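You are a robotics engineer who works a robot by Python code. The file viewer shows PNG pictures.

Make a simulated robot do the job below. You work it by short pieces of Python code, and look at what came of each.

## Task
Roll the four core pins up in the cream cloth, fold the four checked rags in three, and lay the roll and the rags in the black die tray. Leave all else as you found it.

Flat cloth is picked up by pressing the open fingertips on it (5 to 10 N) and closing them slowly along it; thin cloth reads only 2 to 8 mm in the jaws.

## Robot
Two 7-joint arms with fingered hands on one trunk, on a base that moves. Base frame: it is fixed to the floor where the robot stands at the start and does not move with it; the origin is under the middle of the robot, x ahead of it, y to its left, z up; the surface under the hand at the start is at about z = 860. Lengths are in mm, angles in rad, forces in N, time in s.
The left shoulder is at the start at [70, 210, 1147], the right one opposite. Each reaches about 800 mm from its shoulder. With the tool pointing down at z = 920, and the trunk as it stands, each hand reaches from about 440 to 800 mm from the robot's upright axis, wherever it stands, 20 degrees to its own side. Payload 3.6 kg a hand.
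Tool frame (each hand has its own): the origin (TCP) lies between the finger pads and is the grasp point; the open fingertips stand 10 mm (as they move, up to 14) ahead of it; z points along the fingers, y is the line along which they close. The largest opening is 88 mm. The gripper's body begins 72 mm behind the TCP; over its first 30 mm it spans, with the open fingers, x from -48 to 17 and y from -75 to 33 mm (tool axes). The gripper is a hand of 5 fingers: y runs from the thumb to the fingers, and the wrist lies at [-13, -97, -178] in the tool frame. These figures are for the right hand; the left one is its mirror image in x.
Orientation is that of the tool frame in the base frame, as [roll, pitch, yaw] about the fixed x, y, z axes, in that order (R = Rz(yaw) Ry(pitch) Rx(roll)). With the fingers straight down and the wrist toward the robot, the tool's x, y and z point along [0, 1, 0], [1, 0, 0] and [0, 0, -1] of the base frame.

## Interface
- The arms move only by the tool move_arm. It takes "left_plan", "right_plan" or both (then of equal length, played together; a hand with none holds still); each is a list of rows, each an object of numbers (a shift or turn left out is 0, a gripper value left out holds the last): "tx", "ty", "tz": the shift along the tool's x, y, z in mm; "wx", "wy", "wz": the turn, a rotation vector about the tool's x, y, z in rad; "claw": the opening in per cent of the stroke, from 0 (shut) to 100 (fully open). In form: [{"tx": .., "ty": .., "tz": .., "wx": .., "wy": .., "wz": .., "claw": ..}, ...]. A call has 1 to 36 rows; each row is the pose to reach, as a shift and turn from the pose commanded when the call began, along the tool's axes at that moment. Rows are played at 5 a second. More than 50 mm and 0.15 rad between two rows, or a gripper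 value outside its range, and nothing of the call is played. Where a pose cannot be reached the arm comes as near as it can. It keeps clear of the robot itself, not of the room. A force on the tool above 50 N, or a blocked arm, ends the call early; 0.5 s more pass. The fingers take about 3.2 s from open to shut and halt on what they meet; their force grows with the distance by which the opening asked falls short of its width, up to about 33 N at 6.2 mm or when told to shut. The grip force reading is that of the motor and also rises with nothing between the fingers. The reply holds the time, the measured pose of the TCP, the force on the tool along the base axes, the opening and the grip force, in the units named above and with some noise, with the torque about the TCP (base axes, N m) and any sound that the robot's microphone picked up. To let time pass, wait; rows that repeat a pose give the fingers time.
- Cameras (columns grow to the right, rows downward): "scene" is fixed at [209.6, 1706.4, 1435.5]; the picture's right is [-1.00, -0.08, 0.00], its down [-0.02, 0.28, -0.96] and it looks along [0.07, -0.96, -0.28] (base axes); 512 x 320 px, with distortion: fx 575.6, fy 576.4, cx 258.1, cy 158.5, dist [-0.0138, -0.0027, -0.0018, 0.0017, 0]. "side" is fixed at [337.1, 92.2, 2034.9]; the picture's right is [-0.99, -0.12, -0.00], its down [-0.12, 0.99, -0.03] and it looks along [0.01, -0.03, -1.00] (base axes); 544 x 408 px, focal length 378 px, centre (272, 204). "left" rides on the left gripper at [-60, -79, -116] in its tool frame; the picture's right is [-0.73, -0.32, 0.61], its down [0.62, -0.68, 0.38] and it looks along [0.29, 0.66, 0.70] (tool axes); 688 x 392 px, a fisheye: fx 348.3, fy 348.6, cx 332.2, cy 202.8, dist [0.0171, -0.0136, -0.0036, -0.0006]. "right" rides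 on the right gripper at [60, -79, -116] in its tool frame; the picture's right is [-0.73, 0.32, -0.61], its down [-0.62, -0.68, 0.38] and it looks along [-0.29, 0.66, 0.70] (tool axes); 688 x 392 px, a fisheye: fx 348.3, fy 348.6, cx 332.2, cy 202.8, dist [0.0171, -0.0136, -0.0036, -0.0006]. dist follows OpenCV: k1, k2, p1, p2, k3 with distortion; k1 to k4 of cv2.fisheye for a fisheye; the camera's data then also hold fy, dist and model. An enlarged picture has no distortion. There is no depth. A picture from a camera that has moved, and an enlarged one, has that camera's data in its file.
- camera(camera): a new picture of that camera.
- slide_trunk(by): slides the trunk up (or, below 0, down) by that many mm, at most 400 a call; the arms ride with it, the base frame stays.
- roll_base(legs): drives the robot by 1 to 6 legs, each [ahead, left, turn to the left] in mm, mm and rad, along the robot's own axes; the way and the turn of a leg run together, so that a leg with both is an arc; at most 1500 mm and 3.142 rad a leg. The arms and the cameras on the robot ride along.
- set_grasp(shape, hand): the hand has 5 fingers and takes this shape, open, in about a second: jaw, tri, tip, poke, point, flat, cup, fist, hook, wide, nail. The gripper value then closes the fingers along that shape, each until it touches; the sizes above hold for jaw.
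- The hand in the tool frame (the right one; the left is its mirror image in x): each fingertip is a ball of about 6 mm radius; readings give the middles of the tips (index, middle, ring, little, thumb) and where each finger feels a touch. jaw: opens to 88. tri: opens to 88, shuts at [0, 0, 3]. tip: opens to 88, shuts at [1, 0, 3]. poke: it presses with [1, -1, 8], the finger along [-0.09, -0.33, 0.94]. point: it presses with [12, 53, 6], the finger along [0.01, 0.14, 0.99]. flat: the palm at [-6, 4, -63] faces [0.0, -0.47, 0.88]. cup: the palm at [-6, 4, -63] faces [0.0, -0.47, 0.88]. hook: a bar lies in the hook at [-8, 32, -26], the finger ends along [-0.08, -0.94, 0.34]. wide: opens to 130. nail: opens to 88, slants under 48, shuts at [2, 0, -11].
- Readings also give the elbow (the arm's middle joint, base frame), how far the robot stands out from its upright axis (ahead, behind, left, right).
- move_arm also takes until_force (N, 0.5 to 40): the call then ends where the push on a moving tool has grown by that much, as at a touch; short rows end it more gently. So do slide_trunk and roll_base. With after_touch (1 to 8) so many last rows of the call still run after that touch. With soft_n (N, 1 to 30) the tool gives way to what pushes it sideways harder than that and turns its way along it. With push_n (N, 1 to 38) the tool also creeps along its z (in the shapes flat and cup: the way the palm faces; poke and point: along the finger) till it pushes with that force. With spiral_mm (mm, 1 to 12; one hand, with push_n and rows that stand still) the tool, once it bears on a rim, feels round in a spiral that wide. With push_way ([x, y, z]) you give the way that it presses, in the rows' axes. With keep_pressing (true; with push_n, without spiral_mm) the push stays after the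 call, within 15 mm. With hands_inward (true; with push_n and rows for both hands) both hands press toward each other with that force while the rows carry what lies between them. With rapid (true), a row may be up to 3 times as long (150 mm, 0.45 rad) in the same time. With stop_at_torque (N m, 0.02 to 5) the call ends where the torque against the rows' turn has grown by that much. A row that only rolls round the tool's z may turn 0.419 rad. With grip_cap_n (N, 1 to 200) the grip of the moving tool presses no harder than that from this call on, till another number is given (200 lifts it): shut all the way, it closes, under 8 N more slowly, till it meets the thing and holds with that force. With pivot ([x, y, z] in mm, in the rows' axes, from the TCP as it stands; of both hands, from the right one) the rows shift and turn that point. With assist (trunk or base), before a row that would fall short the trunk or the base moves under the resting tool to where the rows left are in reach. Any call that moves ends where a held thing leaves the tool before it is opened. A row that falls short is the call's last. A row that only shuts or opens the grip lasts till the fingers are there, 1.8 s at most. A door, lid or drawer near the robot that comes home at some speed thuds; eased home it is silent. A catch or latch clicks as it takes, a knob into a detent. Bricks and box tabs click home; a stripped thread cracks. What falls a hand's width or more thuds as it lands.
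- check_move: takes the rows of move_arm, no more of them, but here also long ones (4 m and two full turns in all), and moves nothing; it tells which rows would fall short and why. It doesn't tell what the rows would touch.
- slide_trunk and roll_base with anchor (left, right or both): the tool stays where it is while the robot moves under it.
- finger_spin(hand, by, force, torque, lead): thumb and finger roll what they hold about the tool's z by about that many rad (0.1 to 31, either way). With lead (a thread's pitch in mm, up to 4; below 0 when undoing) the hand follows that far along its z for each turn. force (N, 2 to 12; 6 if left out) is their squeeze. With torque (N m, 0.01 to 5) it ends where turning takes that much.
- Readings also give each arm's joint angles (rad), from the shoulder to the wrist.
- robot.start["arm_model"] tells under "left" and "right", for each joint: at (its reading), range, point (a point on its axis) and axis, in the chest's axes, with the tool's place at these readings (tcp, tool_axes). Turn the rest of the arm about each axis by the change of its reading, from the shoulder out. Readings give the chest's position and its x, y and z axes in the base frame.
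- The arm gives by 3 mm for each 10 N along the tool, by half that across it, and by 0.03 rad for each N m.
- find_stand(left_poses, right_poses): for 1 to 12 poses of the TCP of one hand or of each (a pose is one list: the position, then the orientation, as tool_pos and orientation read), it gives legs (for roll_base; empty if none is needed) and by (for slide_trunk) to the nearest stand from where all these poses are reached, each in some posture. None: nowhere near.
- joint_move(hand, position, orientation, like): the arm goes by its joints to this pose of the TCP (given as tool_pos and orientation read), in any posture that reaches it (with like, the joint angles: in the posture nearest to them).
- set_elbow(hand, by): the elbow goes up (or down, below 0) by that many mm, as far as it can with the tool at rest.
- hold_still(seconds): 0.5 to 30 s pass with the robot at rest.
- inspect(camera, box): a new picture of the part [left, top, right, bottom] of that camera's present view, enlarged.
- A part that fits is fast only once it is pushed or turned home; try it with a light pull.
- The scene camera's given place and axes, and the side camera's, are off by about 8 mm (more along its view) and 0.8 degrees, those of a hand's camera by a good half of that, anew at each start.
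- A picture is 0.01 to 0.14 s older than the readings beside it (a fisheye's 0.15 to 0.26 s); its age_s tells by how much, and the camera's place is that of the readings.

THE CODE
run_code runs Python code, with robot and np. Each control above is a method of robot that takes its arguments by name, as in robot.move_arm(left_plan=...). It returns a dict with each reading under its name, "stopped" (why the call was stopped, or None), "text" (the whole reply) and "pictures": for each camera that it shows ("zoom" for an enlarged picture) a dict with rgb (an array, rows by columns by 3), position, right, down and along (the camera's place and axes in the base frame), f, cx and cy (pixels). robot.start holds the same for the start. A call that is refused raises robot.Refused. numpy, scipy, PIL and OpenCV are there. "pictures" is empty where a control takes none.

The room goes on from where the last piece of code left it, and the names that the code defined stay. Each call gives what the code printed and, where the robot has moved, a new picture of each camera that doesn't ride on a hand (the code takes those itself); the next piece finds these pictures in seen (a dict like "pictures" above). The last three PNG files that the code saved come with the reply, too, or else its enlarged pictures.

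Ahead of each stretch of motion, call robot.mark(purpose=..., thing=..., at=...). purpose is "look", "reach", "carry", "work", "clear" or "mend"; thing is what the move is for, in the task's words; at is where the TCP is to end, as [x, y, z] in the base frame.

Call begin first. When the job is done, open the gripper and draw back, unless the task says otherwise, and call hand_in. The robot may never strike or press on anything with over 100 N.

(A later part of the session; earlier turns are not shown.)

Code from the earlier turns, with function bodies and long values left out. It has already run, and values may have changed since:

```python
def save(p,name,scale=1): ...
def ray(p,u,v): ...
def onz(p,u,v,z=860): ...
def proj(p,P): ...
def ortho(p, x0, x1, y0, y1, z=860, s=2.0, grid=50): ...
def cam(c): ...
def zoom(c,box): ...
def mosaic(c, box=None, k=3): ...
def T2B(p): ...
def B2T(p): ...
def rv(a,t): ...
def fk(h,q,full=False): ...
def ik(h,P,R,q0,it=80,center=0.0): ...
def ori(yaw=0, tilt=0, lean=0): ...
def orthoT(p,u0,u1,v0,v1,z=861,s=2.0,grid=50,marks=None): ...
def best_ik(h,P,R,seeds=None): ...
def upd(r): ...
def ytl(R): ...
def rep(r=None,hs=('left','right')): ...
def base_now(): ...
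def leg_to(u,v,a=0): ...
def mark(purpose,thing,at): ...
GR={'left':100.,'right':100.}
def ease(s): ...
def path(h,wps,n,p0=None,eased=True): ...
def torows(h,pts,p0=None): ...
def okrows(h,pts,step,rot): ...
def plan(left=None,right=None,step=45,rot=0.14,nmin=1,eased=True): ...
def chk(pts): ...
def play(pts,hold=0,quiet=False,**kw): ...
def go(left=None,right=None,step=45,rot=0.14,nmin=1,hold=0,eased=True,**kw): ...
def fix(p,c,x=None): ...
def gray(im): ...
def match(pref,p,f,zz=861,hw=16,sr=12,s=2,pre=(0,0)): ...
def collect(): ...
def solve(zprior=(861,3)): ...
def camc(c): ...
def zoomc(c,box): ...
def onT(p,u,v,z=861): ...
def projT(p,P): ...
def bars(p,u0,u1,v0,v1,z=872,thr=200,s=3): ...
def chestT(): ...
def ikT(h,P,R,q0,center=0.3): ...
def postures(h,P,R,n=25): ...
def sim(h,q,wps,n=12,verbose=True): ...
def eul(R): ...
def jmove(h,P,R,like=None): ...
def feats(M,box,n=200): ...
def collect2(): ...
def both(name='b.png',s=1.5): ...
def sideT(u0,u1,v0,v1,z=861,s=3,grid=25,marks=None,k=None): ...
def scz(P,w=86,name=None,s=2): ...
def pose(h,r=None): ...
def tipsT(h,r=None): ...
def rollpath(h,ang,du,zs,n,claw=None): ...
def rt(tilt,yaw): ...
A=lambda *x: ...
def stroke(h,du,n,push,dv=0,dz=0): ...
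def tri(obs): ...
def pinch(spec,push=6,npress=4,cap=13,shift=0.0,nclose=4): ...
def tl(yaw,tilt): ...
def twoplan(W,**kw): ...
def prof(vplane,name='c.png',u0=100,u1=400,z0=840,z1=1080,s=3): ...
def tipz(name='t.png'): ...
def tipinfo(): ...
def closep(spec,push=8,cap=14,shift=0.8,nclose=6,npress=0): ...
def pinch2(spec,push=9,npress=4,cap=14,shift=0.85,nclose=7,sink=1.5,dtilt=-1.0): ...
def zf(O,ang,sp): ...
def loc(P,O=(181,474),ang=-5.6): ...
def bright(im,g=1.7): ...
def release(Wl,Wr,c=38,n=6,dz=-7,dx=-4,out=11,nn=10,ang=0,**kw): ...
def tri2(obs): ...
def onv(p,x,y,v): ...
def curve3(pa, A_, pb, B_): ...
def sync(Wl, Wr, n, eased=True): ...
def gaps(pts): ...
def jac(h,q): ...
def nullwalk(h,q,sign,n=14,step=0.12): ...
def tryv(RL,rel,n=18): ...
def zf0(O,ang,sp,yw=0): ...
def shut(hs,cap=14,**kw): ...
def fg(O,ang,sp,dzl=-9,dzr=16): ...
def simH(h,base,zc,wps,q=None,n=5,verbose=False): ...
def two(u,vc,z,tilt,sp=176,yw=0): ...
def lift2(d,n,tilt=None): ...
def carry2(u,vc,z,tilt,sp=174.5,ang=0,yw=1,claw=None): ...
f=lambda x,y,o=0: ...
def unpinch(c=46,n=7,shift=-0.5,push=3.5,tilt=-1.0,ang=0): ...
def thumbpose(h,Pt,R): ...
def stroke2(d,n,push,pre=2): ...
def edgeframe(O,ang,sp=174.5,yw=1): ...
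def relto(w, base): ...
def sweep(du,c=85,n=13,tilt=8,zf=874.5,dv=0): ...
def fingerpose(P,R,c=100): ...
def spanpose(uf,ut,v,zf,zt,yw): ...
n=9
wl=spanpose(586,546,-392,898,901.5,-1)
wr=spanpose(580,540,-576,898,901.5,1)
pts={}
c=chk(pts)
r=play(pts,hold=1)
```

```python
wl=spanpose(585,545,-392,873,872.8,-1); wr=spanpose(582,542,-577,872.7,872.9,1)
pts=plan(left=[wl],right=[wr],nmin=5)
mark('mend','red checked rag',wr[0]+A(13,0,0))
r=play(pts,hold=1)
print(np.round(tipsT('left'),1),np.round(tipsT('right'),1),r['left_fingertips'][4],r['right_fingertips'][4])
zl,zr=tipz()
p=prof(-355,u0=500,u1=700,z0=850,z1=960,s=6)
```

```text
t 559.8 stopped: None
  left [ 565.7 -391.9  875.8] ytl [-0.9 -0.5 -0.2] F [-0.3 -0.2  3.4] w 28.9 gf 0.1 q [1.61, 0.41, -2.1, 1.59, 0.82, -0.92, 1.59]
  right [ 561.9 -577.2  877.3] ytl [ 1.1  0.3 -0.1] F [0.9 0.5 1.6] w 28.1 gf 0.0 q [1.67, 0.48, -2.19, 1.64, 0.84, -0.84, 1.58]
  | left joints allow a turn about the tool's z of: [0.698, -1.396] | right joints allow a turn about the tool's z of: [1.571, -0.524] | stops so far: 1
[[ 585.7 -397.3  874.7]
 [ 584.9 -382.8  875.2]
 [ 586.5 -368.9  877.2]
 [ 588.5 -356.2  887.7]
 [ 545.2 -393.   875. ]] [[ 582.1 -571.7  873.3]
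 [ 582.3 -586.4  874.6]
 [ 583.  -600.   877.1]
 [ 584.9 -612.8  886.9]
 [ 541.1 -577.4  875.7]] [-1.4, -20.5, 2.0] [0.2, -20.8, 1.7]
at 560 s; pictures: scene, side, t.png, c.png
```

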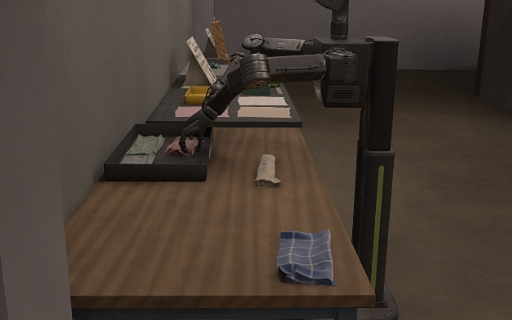

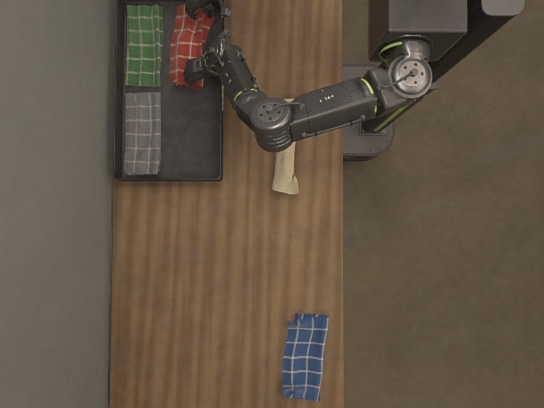

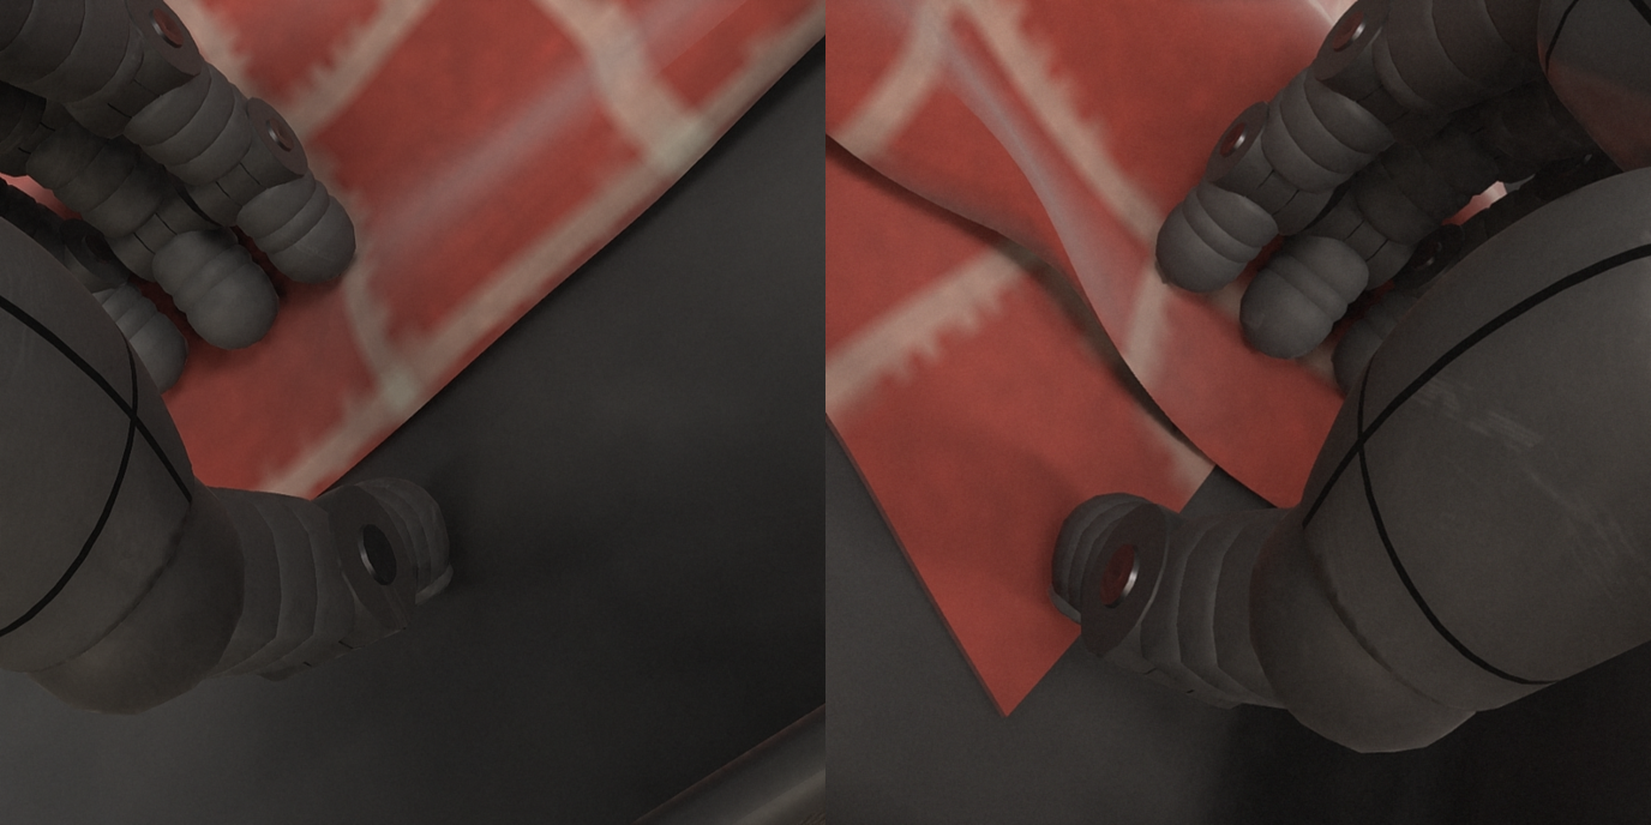

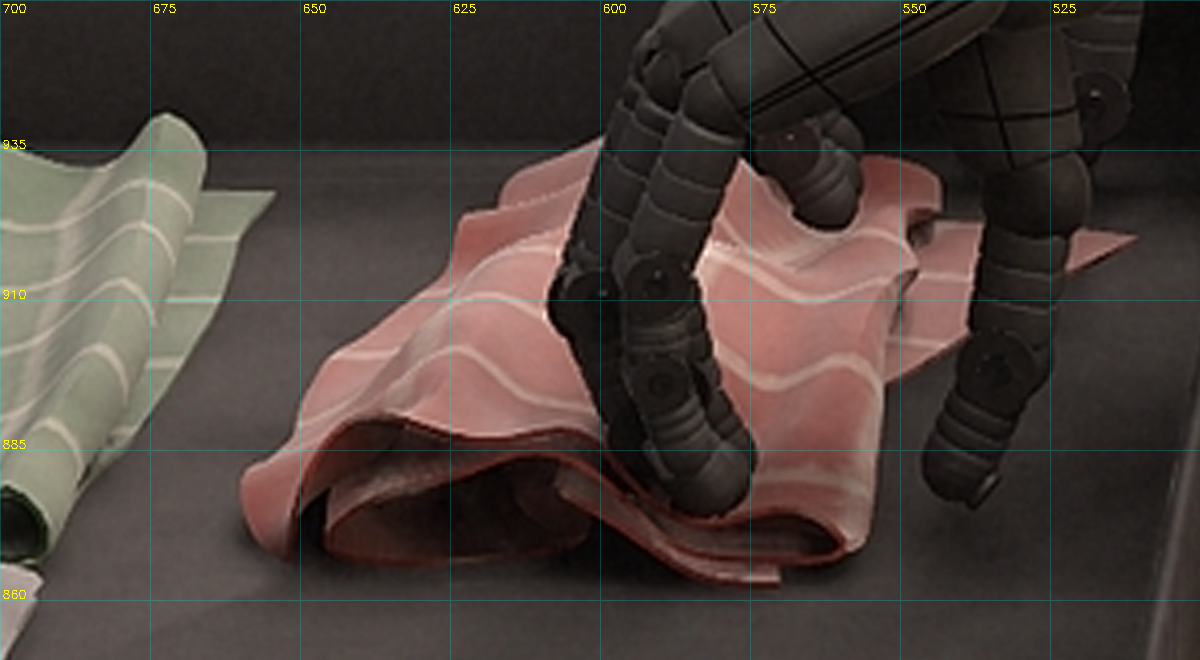

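```python
def closefold(uf,ut,v,zf,zt,yw,n=6):
    rows=[]
    t0=np.degrees(np.arctan2(zt-zf,uf-ut)); R=rt(t0,yw); c0=(uf-ut-13)/0.86
    for k in range(n+1):
        c_=c0*(1-k/n); rows.append((A(uf,v,zf)-R@A(0,6+0.43*c_,3),R,float(c_)))
    return rows
pts={'left':closefold(585,545,-392,872.4,873.2,-1),'right':closefold(582,542,-577,872.0,874.2,1)}
r=play(pts,hold=3,grip_cap_n=14)
if r['stopped']: r=shut(('left','right'))
zl,zr=tipz()
p=prof(-355,u0=500,u1=700,z0=850,z1=960,s=6)
```

```text
t 562.3 stopped: stopped in row 10 (left hand): the held thing left the tool; the commanded pose is now the measured one
  left [ 578.5 -392.6  876.1] ytl [-0.9  1.2 -0.2] F [-0.3 -0.1  4.2] w 0.0 gf 6.6 q [1.62, 0.38, -2.11, 1.51, 0.92, -0.87, 1.52]
  right [ 576.4 -576.7  877. ] ytl [0.6 3.2 0.1] F [0.2 0.6 2.6] w 0.0 gf 14.0 q [1.67, 0.45, -2.17, 1.53, 0.99, -0.81, 1.45]
  | left_mean force: [-0.88, -0.1, 2.71] | right_mean force: [0.63, 0.12, 5.78] | left joints allow a turn about the tool's z of: [0.524, -1.396] | right joints allow a turn about the tool's z of: [1.396, -0.524] | stops so far: 1 | stopped in row 10 (left hand): the held thing left the tool; the commanded pose is now the measured one
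t 563.4 stopped: None
  left [ 578.4 -392.7  877.4] ytl [-0.9  1.3 -0.2] F [-0.5  0.2  2.9] w 0.0 gf 13.3 q [1.62, 0.38, -2.11, 1.51, 0.93, -0.87, 1.52]
  right [ 576.5 -576.7  876.8] ytl [0.6 3.2 0.1] F [-0.1  0.4  2. ] w 0.0 gf 14.1 q [1.67, 0.45, -2.17, 1.53, 0.99, -0.81, 1.45]
  | left_mean force: [-0.43, 0.05, 3.02] | right_mean force: [0.0, 0.46, 2.18] | left joints allow a turn about the tool's z of: [0.524, -1.396] | right joints allow a turn about the tool's z of: [1.396, -0.524] | stops so far: 1
at 566 s; pictures: scene, side, t.png, c.png
```

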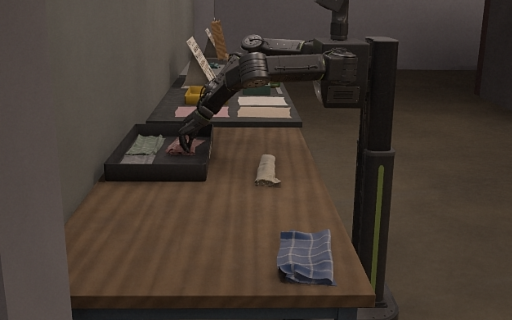

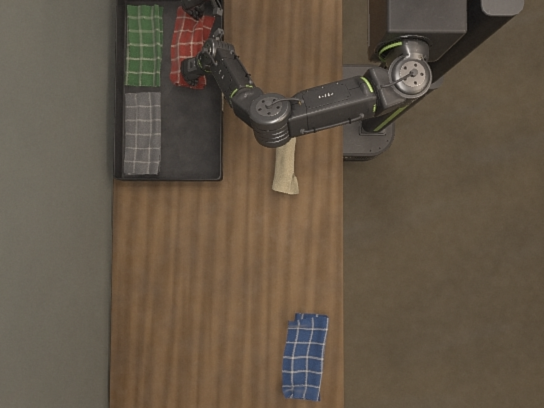

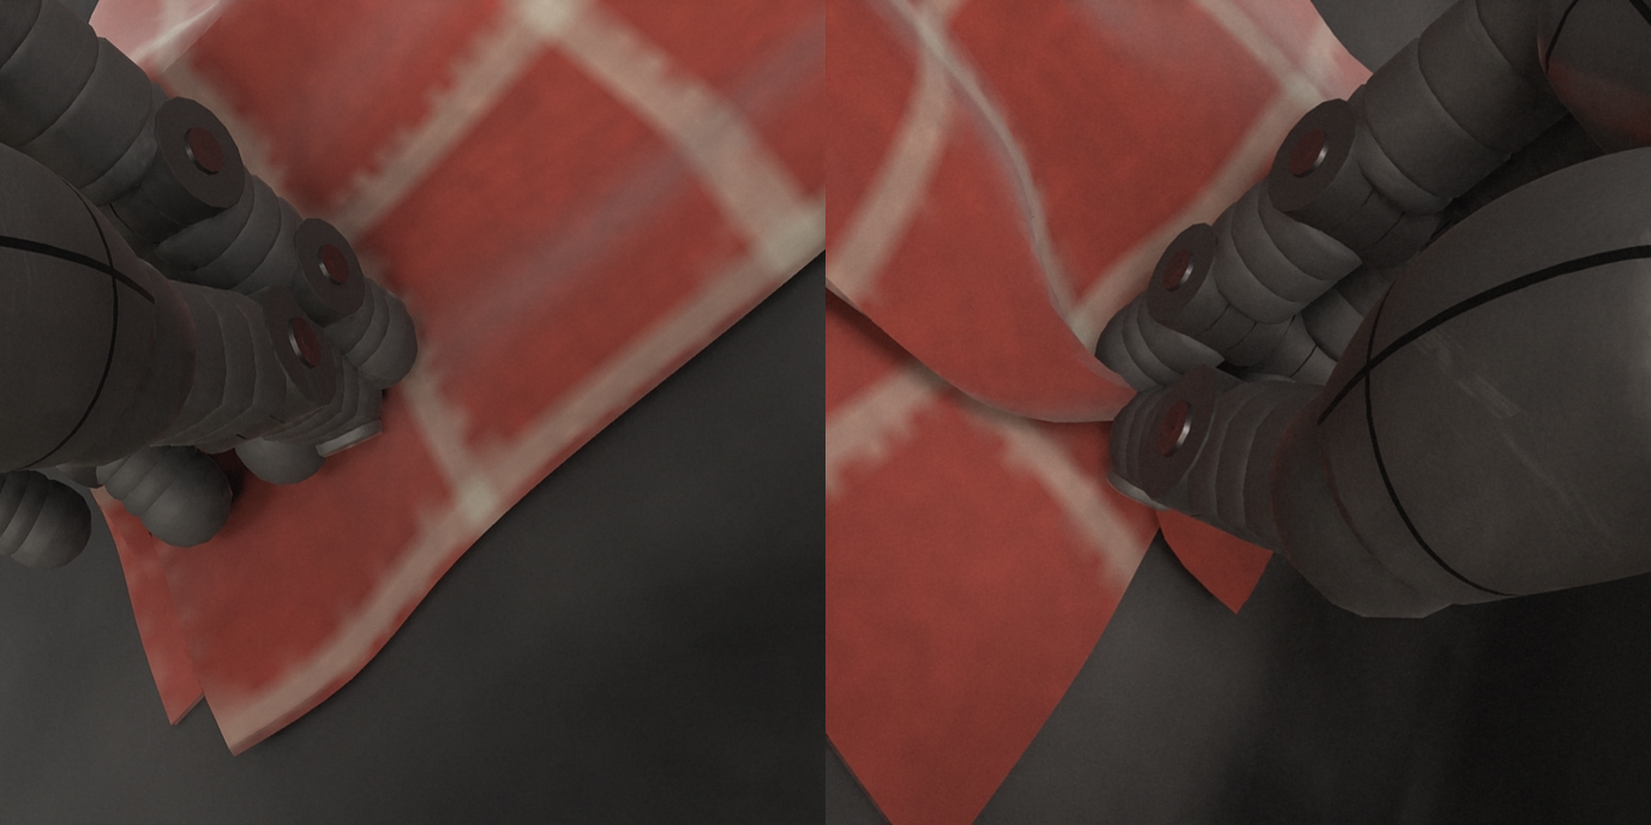

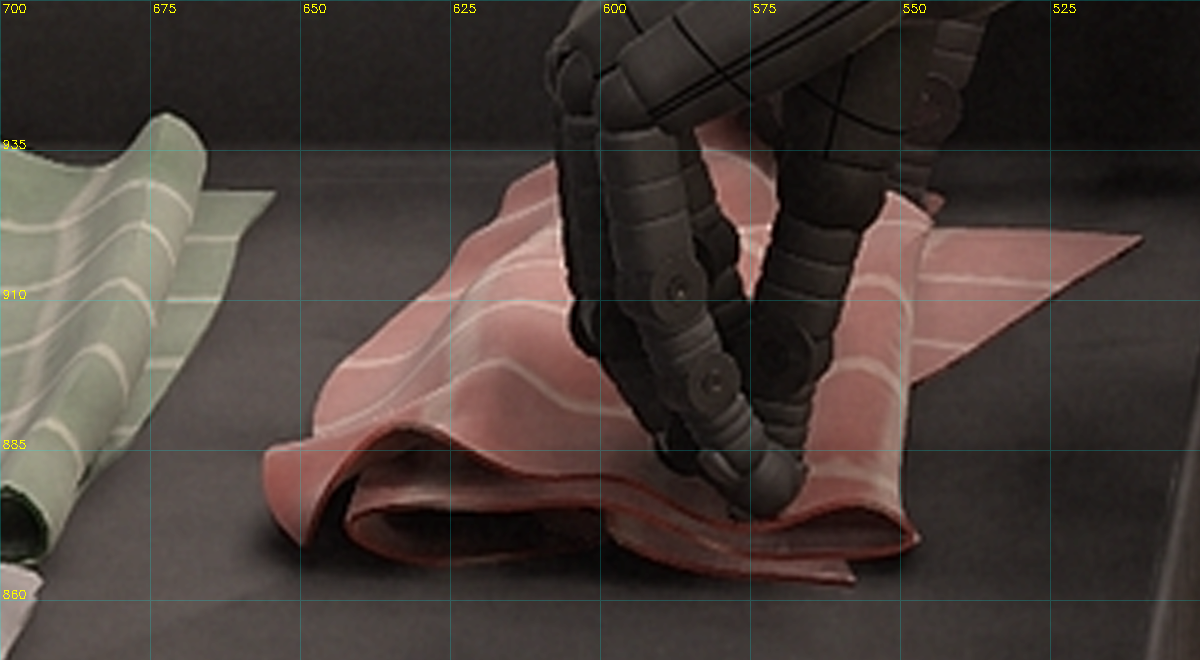

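```python
p,R=pose('right')
pts=plan(right=[(p+A(-1,1,16),rt(0,1)),(A(566,-574,912),rt(-8,1)),(A(552,-574,912),rt(-12,1))],nmin=8); c=chk(pts); assert 'every row' in c['text']
mark('mend','red checked rag',A(535,-577,880))
r=play(pts)
p=prof(-355,u0=490,u1=700,z0=850,z1=990,s=5)
save(bright(sideT(490,720,-640,-320,866,3,25),1.4),'o.png')
zl,zr=both()
```

```text
check: every row is in reach
right fingertips at the last pose, as now bent (base frame): [[616.0, -500.0, 909.0], [614.0, -514.0, 909.0], [617.0, -529.0, 912.0], [618.0, -542.0, 922.0], [610.0, -507.0, 909.0]]
t 570.5 stopped: None
  right [ 552.3 -574.1  911.4] ytl [  1.1 -11.9  -0.1] F [0.6 1.9 0.2] w 0.0 gf 13.9 q [1.68, 0.56, -2.16, 1.85, 0.5, -1.0, 1.81]
  | right joints allow a turn about the tool's z of: [2.094, -0.873] | stops so far: 1
at 571 s; pictures: scene, side, c.png, o.png, b.png
```

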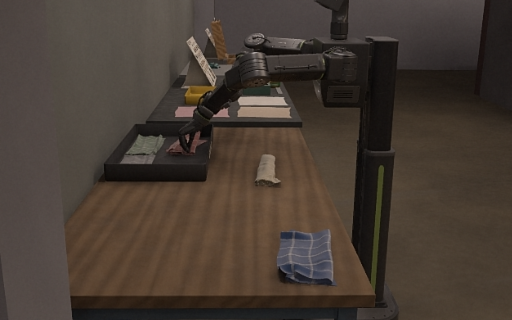

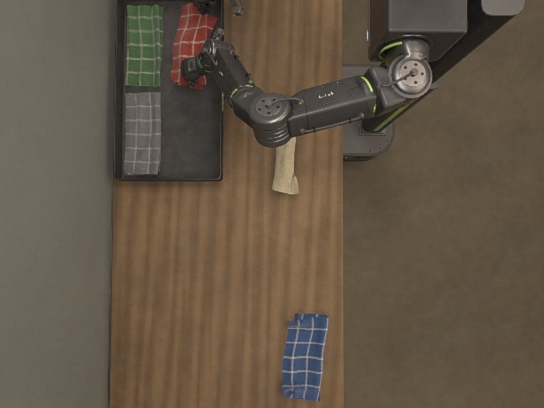

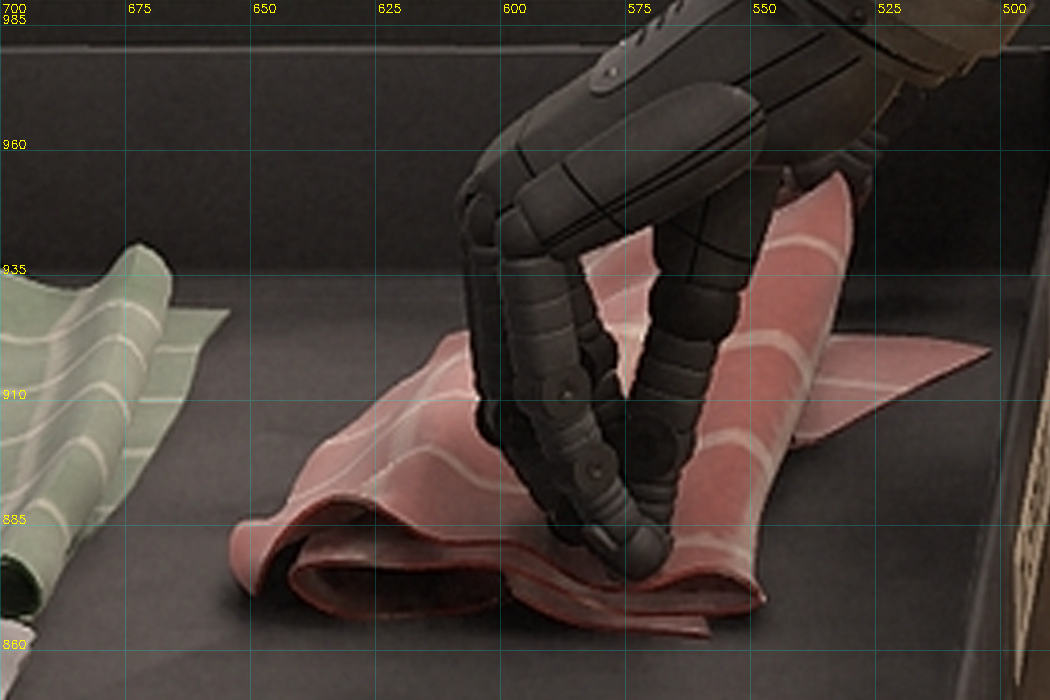

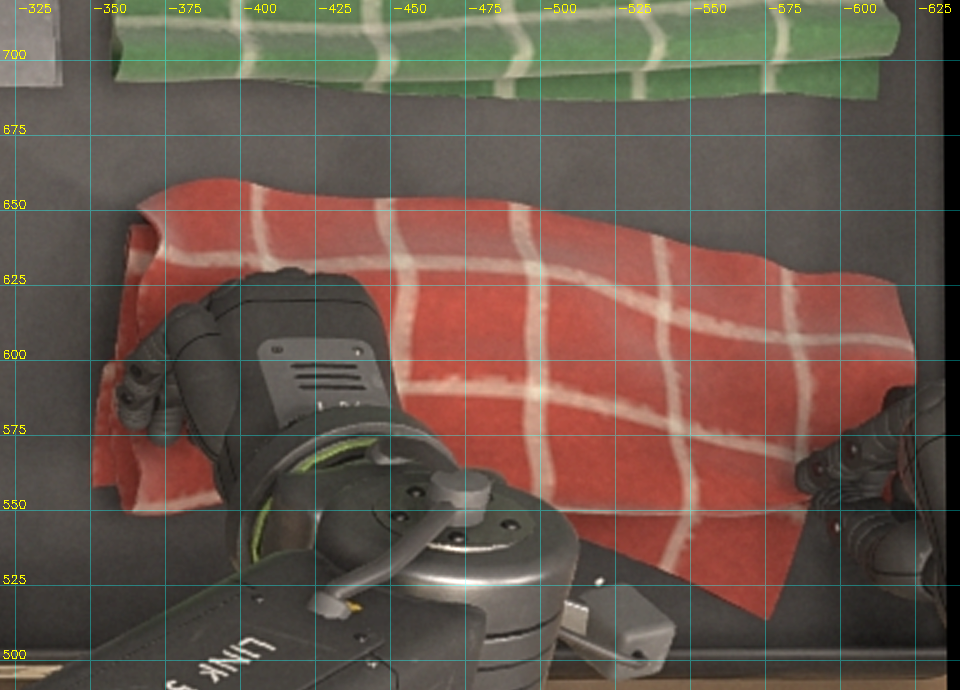

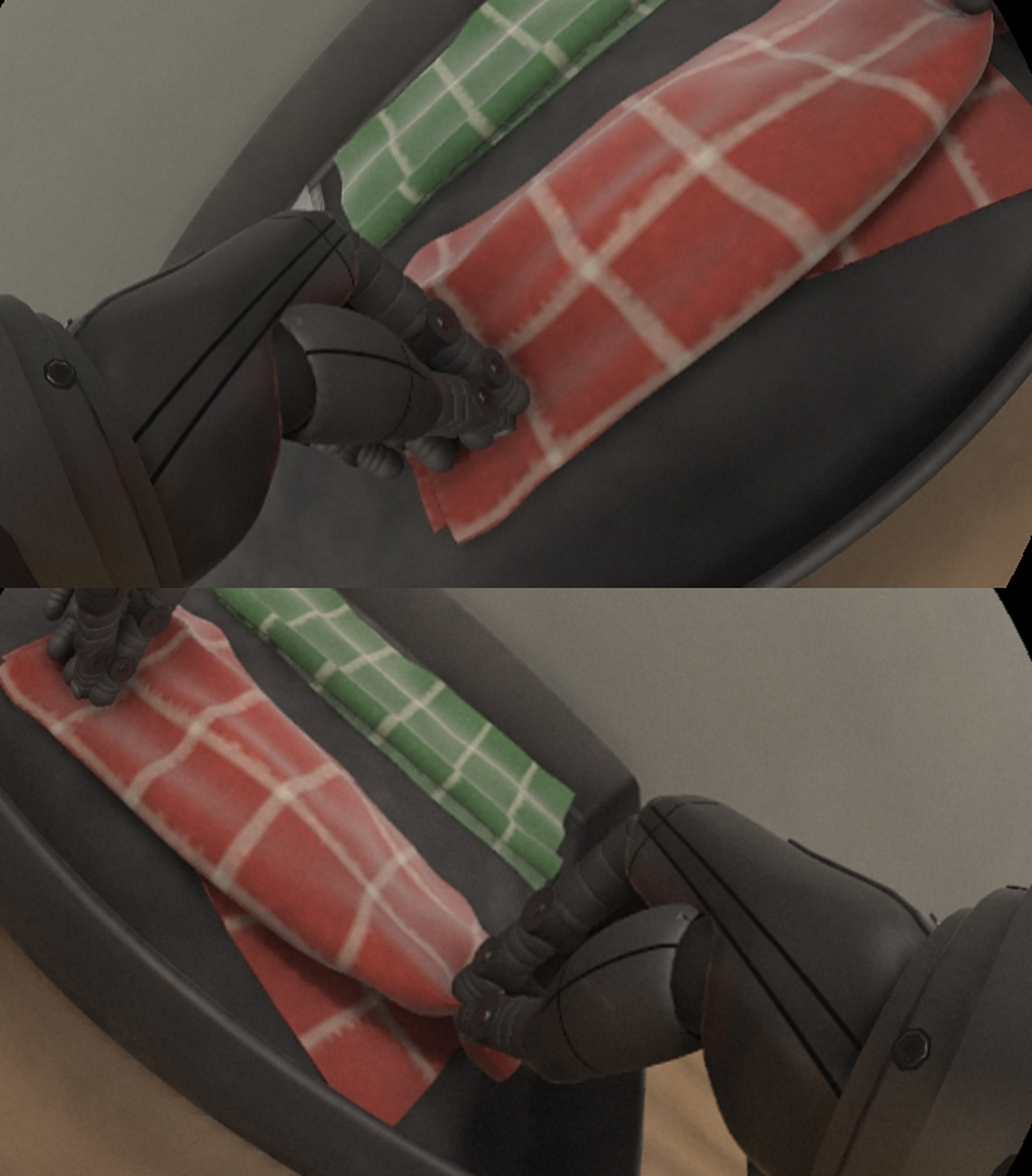

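```python
pts=plan(right=[(A(538,-576,900),rt(-8,1)),(A(531,-578,884),rt(-2,1))],nmin=5); c=chk(pts); assert 'every row' in c['text']
r=play(pts)
assert r['stopped'] is None
p,R=pose('right'); n=4
Rr=[(p+A(0.44*24*k/n,0,-0.5*k),R,24*k/n) for k in range(1,n+1)]
GR['right']=24; Rr+=path('right',[(Rr[-1][0]+A(6,0,22),R,34),(A(565,-576,915),rt(4,1),60)],6,p0=(Rr[-1][0],R),eased=False); GR['right']=0
p,R=pose('left')
L=[(p,R,0)]*2+path('left',[(p+A(0,0,20),R,8),(A(590,-398,915),rt(4,-1),60)],8,eased=False)
mark('clear','red checked rag',Rr[-1][0])
r=play({'left':L,'right':Rr},hold=1)
p=prof(-355,u0=490,u1=700,z0=850,z1=990,s=5)
save(bright(sideT(490,720,-640,-320,866,3,25),1.4),'o.png')
zl,zr=both()
```

```text
check: every row is in reach
right fingertips at the last pose, as now bent (base frame): [[596.0, -506.0, 882.0], [593.0, -521.0, 882.0], [597.0, -535.0, 885.0], [599.0, -548.0, 895.0], [590.0, -513.0, 882.0]]
t 571.9 stopped: None
  right [ 531.1 -576.8  884.8] ytl [ 0.9 -2.5  0.1] F [1.4 2.5 0.3] w 0.0 gf 14.5 q [1.67, 0.56, -2.17, 1.81, 0.68, -0.94, 1.71]
  | right joints allow a turn about the tool's z of: [1.745, -0.698] | stops so far: 1
t 574.7 stopped: None
  left [ 590.5 -396.8  913.8] ytl [-0.9  3.7 -0.2] F [-0.3 -0.3  0.2] w 52.6 gf 0.0 q [1.68, 0.37, -2.07, 1.46, 1.1, -0.9, 1.37]
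  right [ 564.6 -577.3  914.4] ytl [0.9 4.4 0. ] F [-0.3 -0.5  0.1] w 52.9 gf 0.0 q [1.75, 0.5, -2.15, 1.63, 1.07, -0.87, 1.41]
  | left joints allow a turn about the tool's z of: [1.745, -1.222] | right joints allow a turn about the tool's z of: [1.396, -0.524] | stops so far: 1
at 575 s; pictures: scene, side, c.png, o.png, b.png
```

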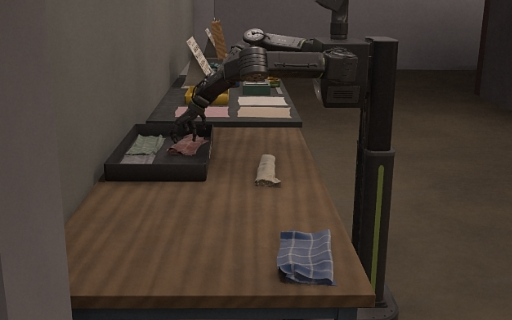

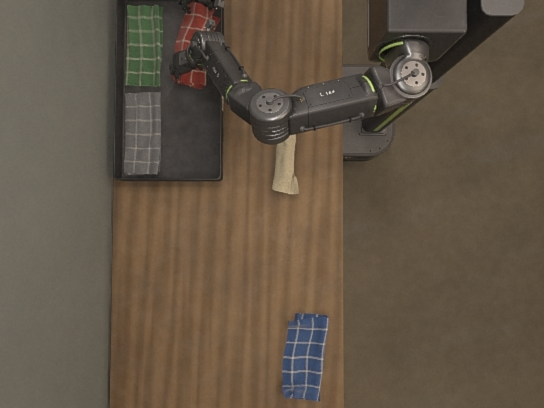

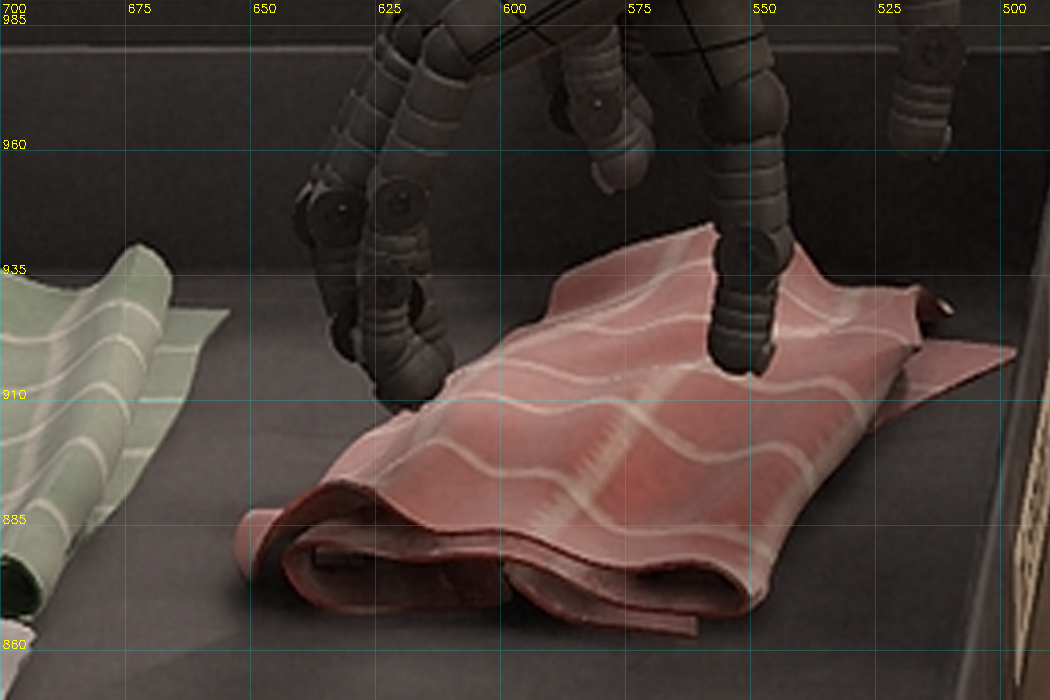

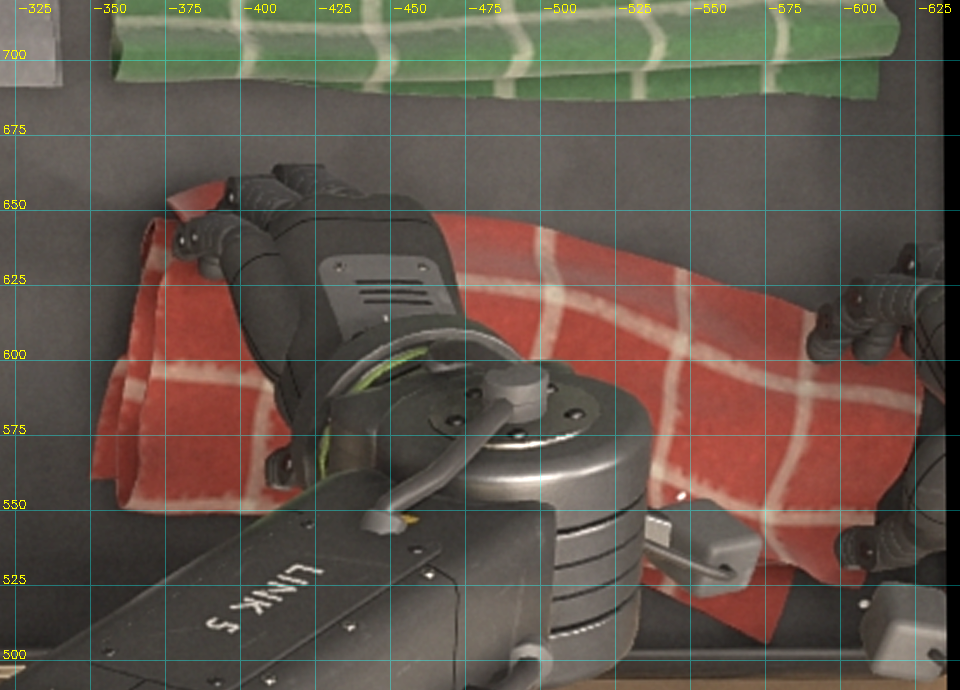

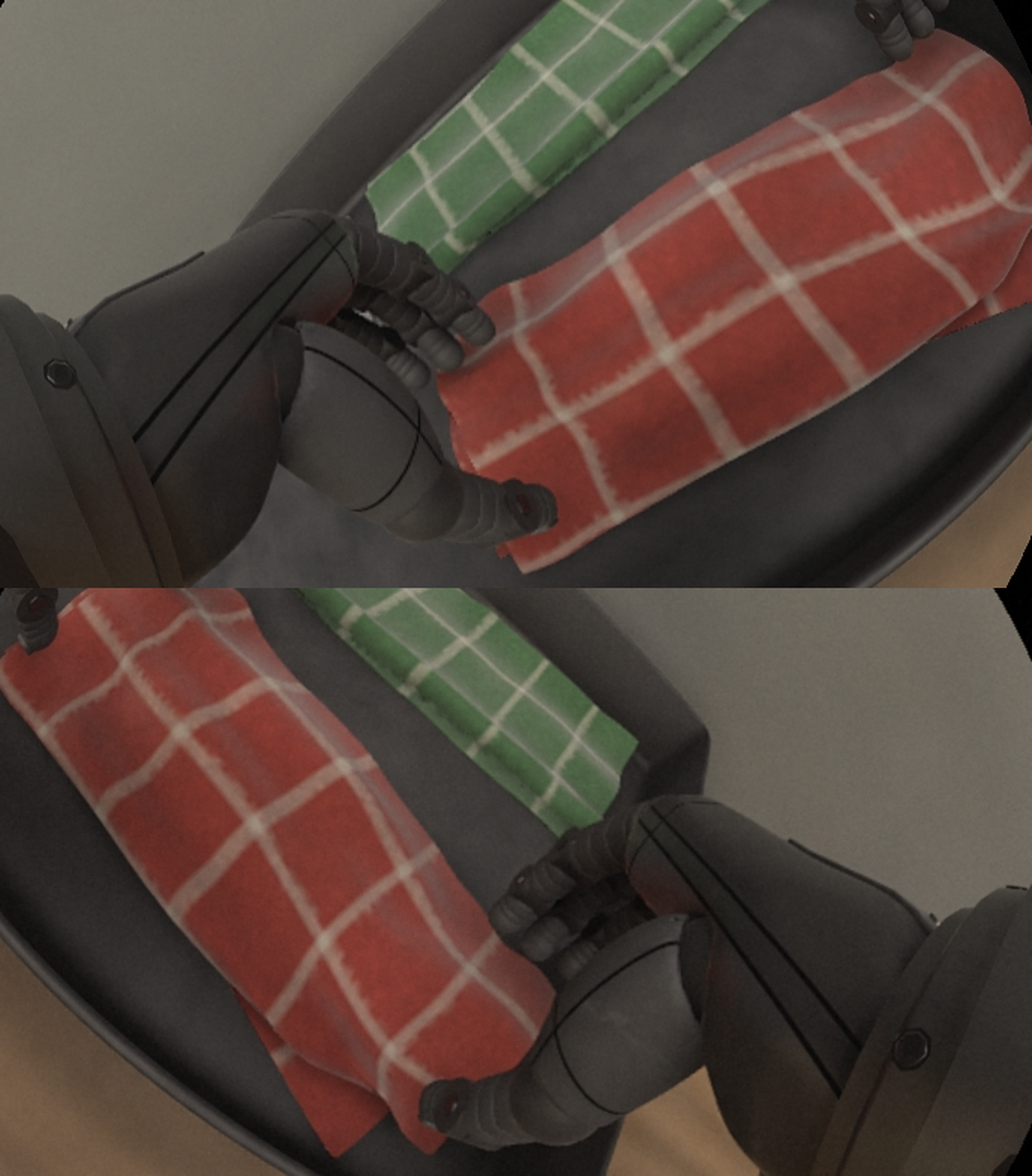

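```python
import inspect as _i
im=sideT(470,830,-660,-40,z=872,s=2,grid=25)
print(type(im))
```

```text
<class 'numpy.ndarray'>
at 575 s; pictures: 1137_zoom.png, 1138_zoom.png
```

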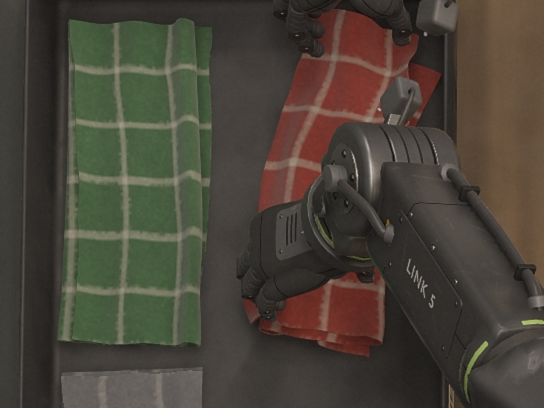

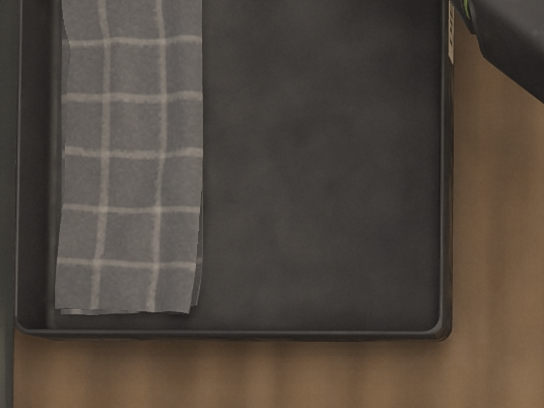

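```python
save(sideT(480,720,-650,-330,z=876,s=3,grid=25),'a.png')
both()
prof(-480,u0=480,u1=830,z0=840,z1=960,s=3)
rep()
```

```text
t 574.7 stopped: None
  left [ 590.5 -396.8  913.8] ytl [-0.9  3.7 -0.2] F [-0.3 -0.3  0.2] w 52.6 gf 0.0 q [1.68, 0.37, -2.07, 1.46, 1.1, -0.9, 1.37]
  right [ 564.6 -577.3  914.4] ytl [0.9 4.4 0. ] F [-0.3 -0.5  0.1] w 52.9 gf 0.0 q [1.75, 0.5, -2.15, 1.63, 1.07, -0.87, 1.41]
  | left joints allow a turn about the tool's z of: [1.745, -1.222] | right joints allow a turn about the tool's z of: [1.396, -0.524] | stops so far: 1
at 575 s; pictures: a.png, b.png, c.png
```

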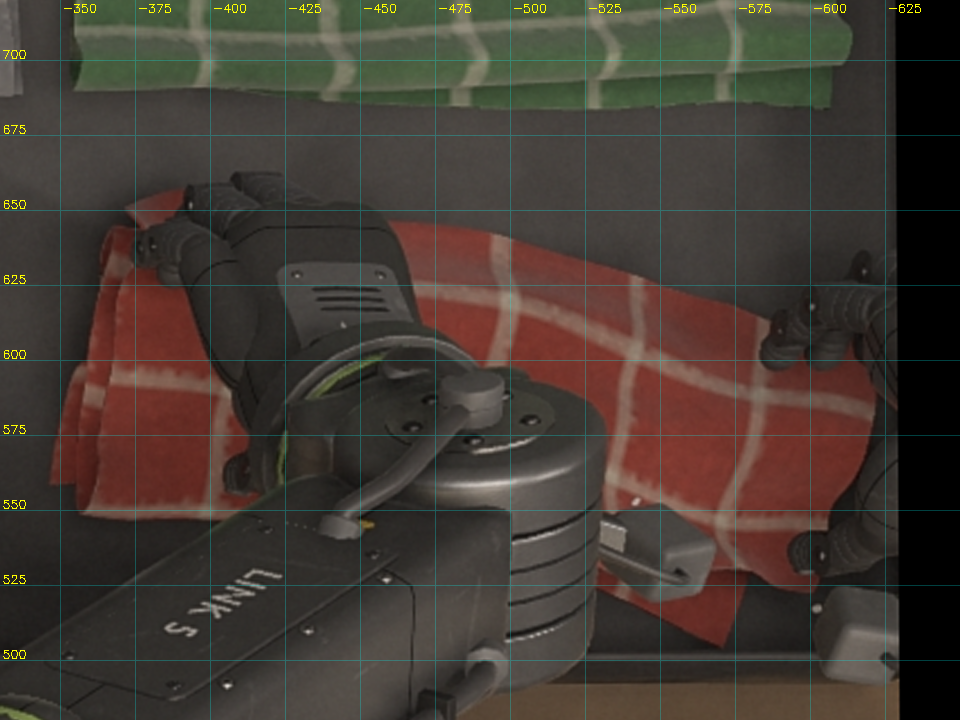

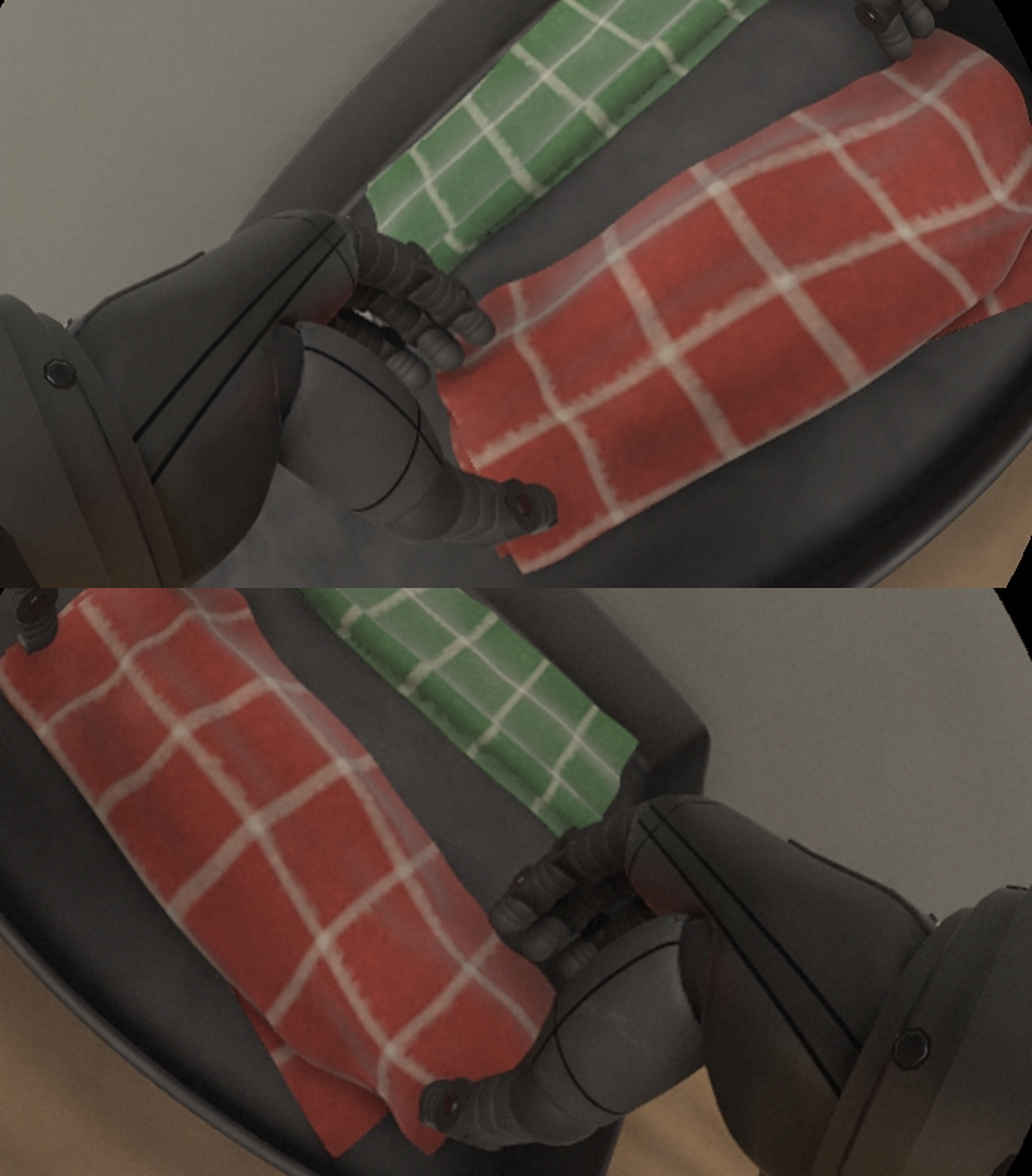

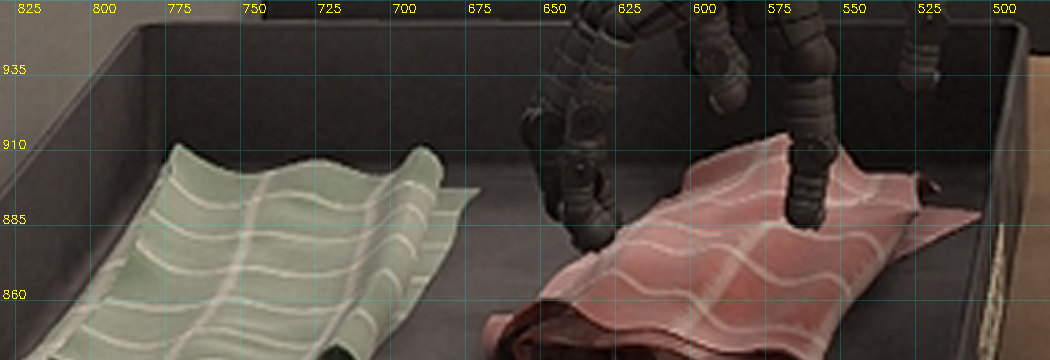

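```python
prof(-355,name='c.png',u0=510,u1=700,z0=850,z1=930,s=6)
zr=zoomc('right',[120,150,400,392]); save(zr['rgb'],'d.png',1.3)
zl=zoomc('left',[260,150,460,392]); save(zl['rgb'],'e.png',1.3)
print(tipsT('left'),tipsT('right'))
```

```text
[[ 621.6 -402.2  907.9]
 [ 622.4 -388.3  909.1]
 [ 623.6 -374.4  911.4]
 [ 626.7 -361.9  921.6]
 [ 557.4 -396.5  913. ]] [[ 596.1 -572.2  908.1]
 [ 597.3 -585.9  908.5]
 [ 598.1 -599.9  911.5]
 [ 599.7 -612.8  921.7]
 [ 531.4 -578.5  914. ]]
at 575 s; pictures: c.png, d.png, e.png
```

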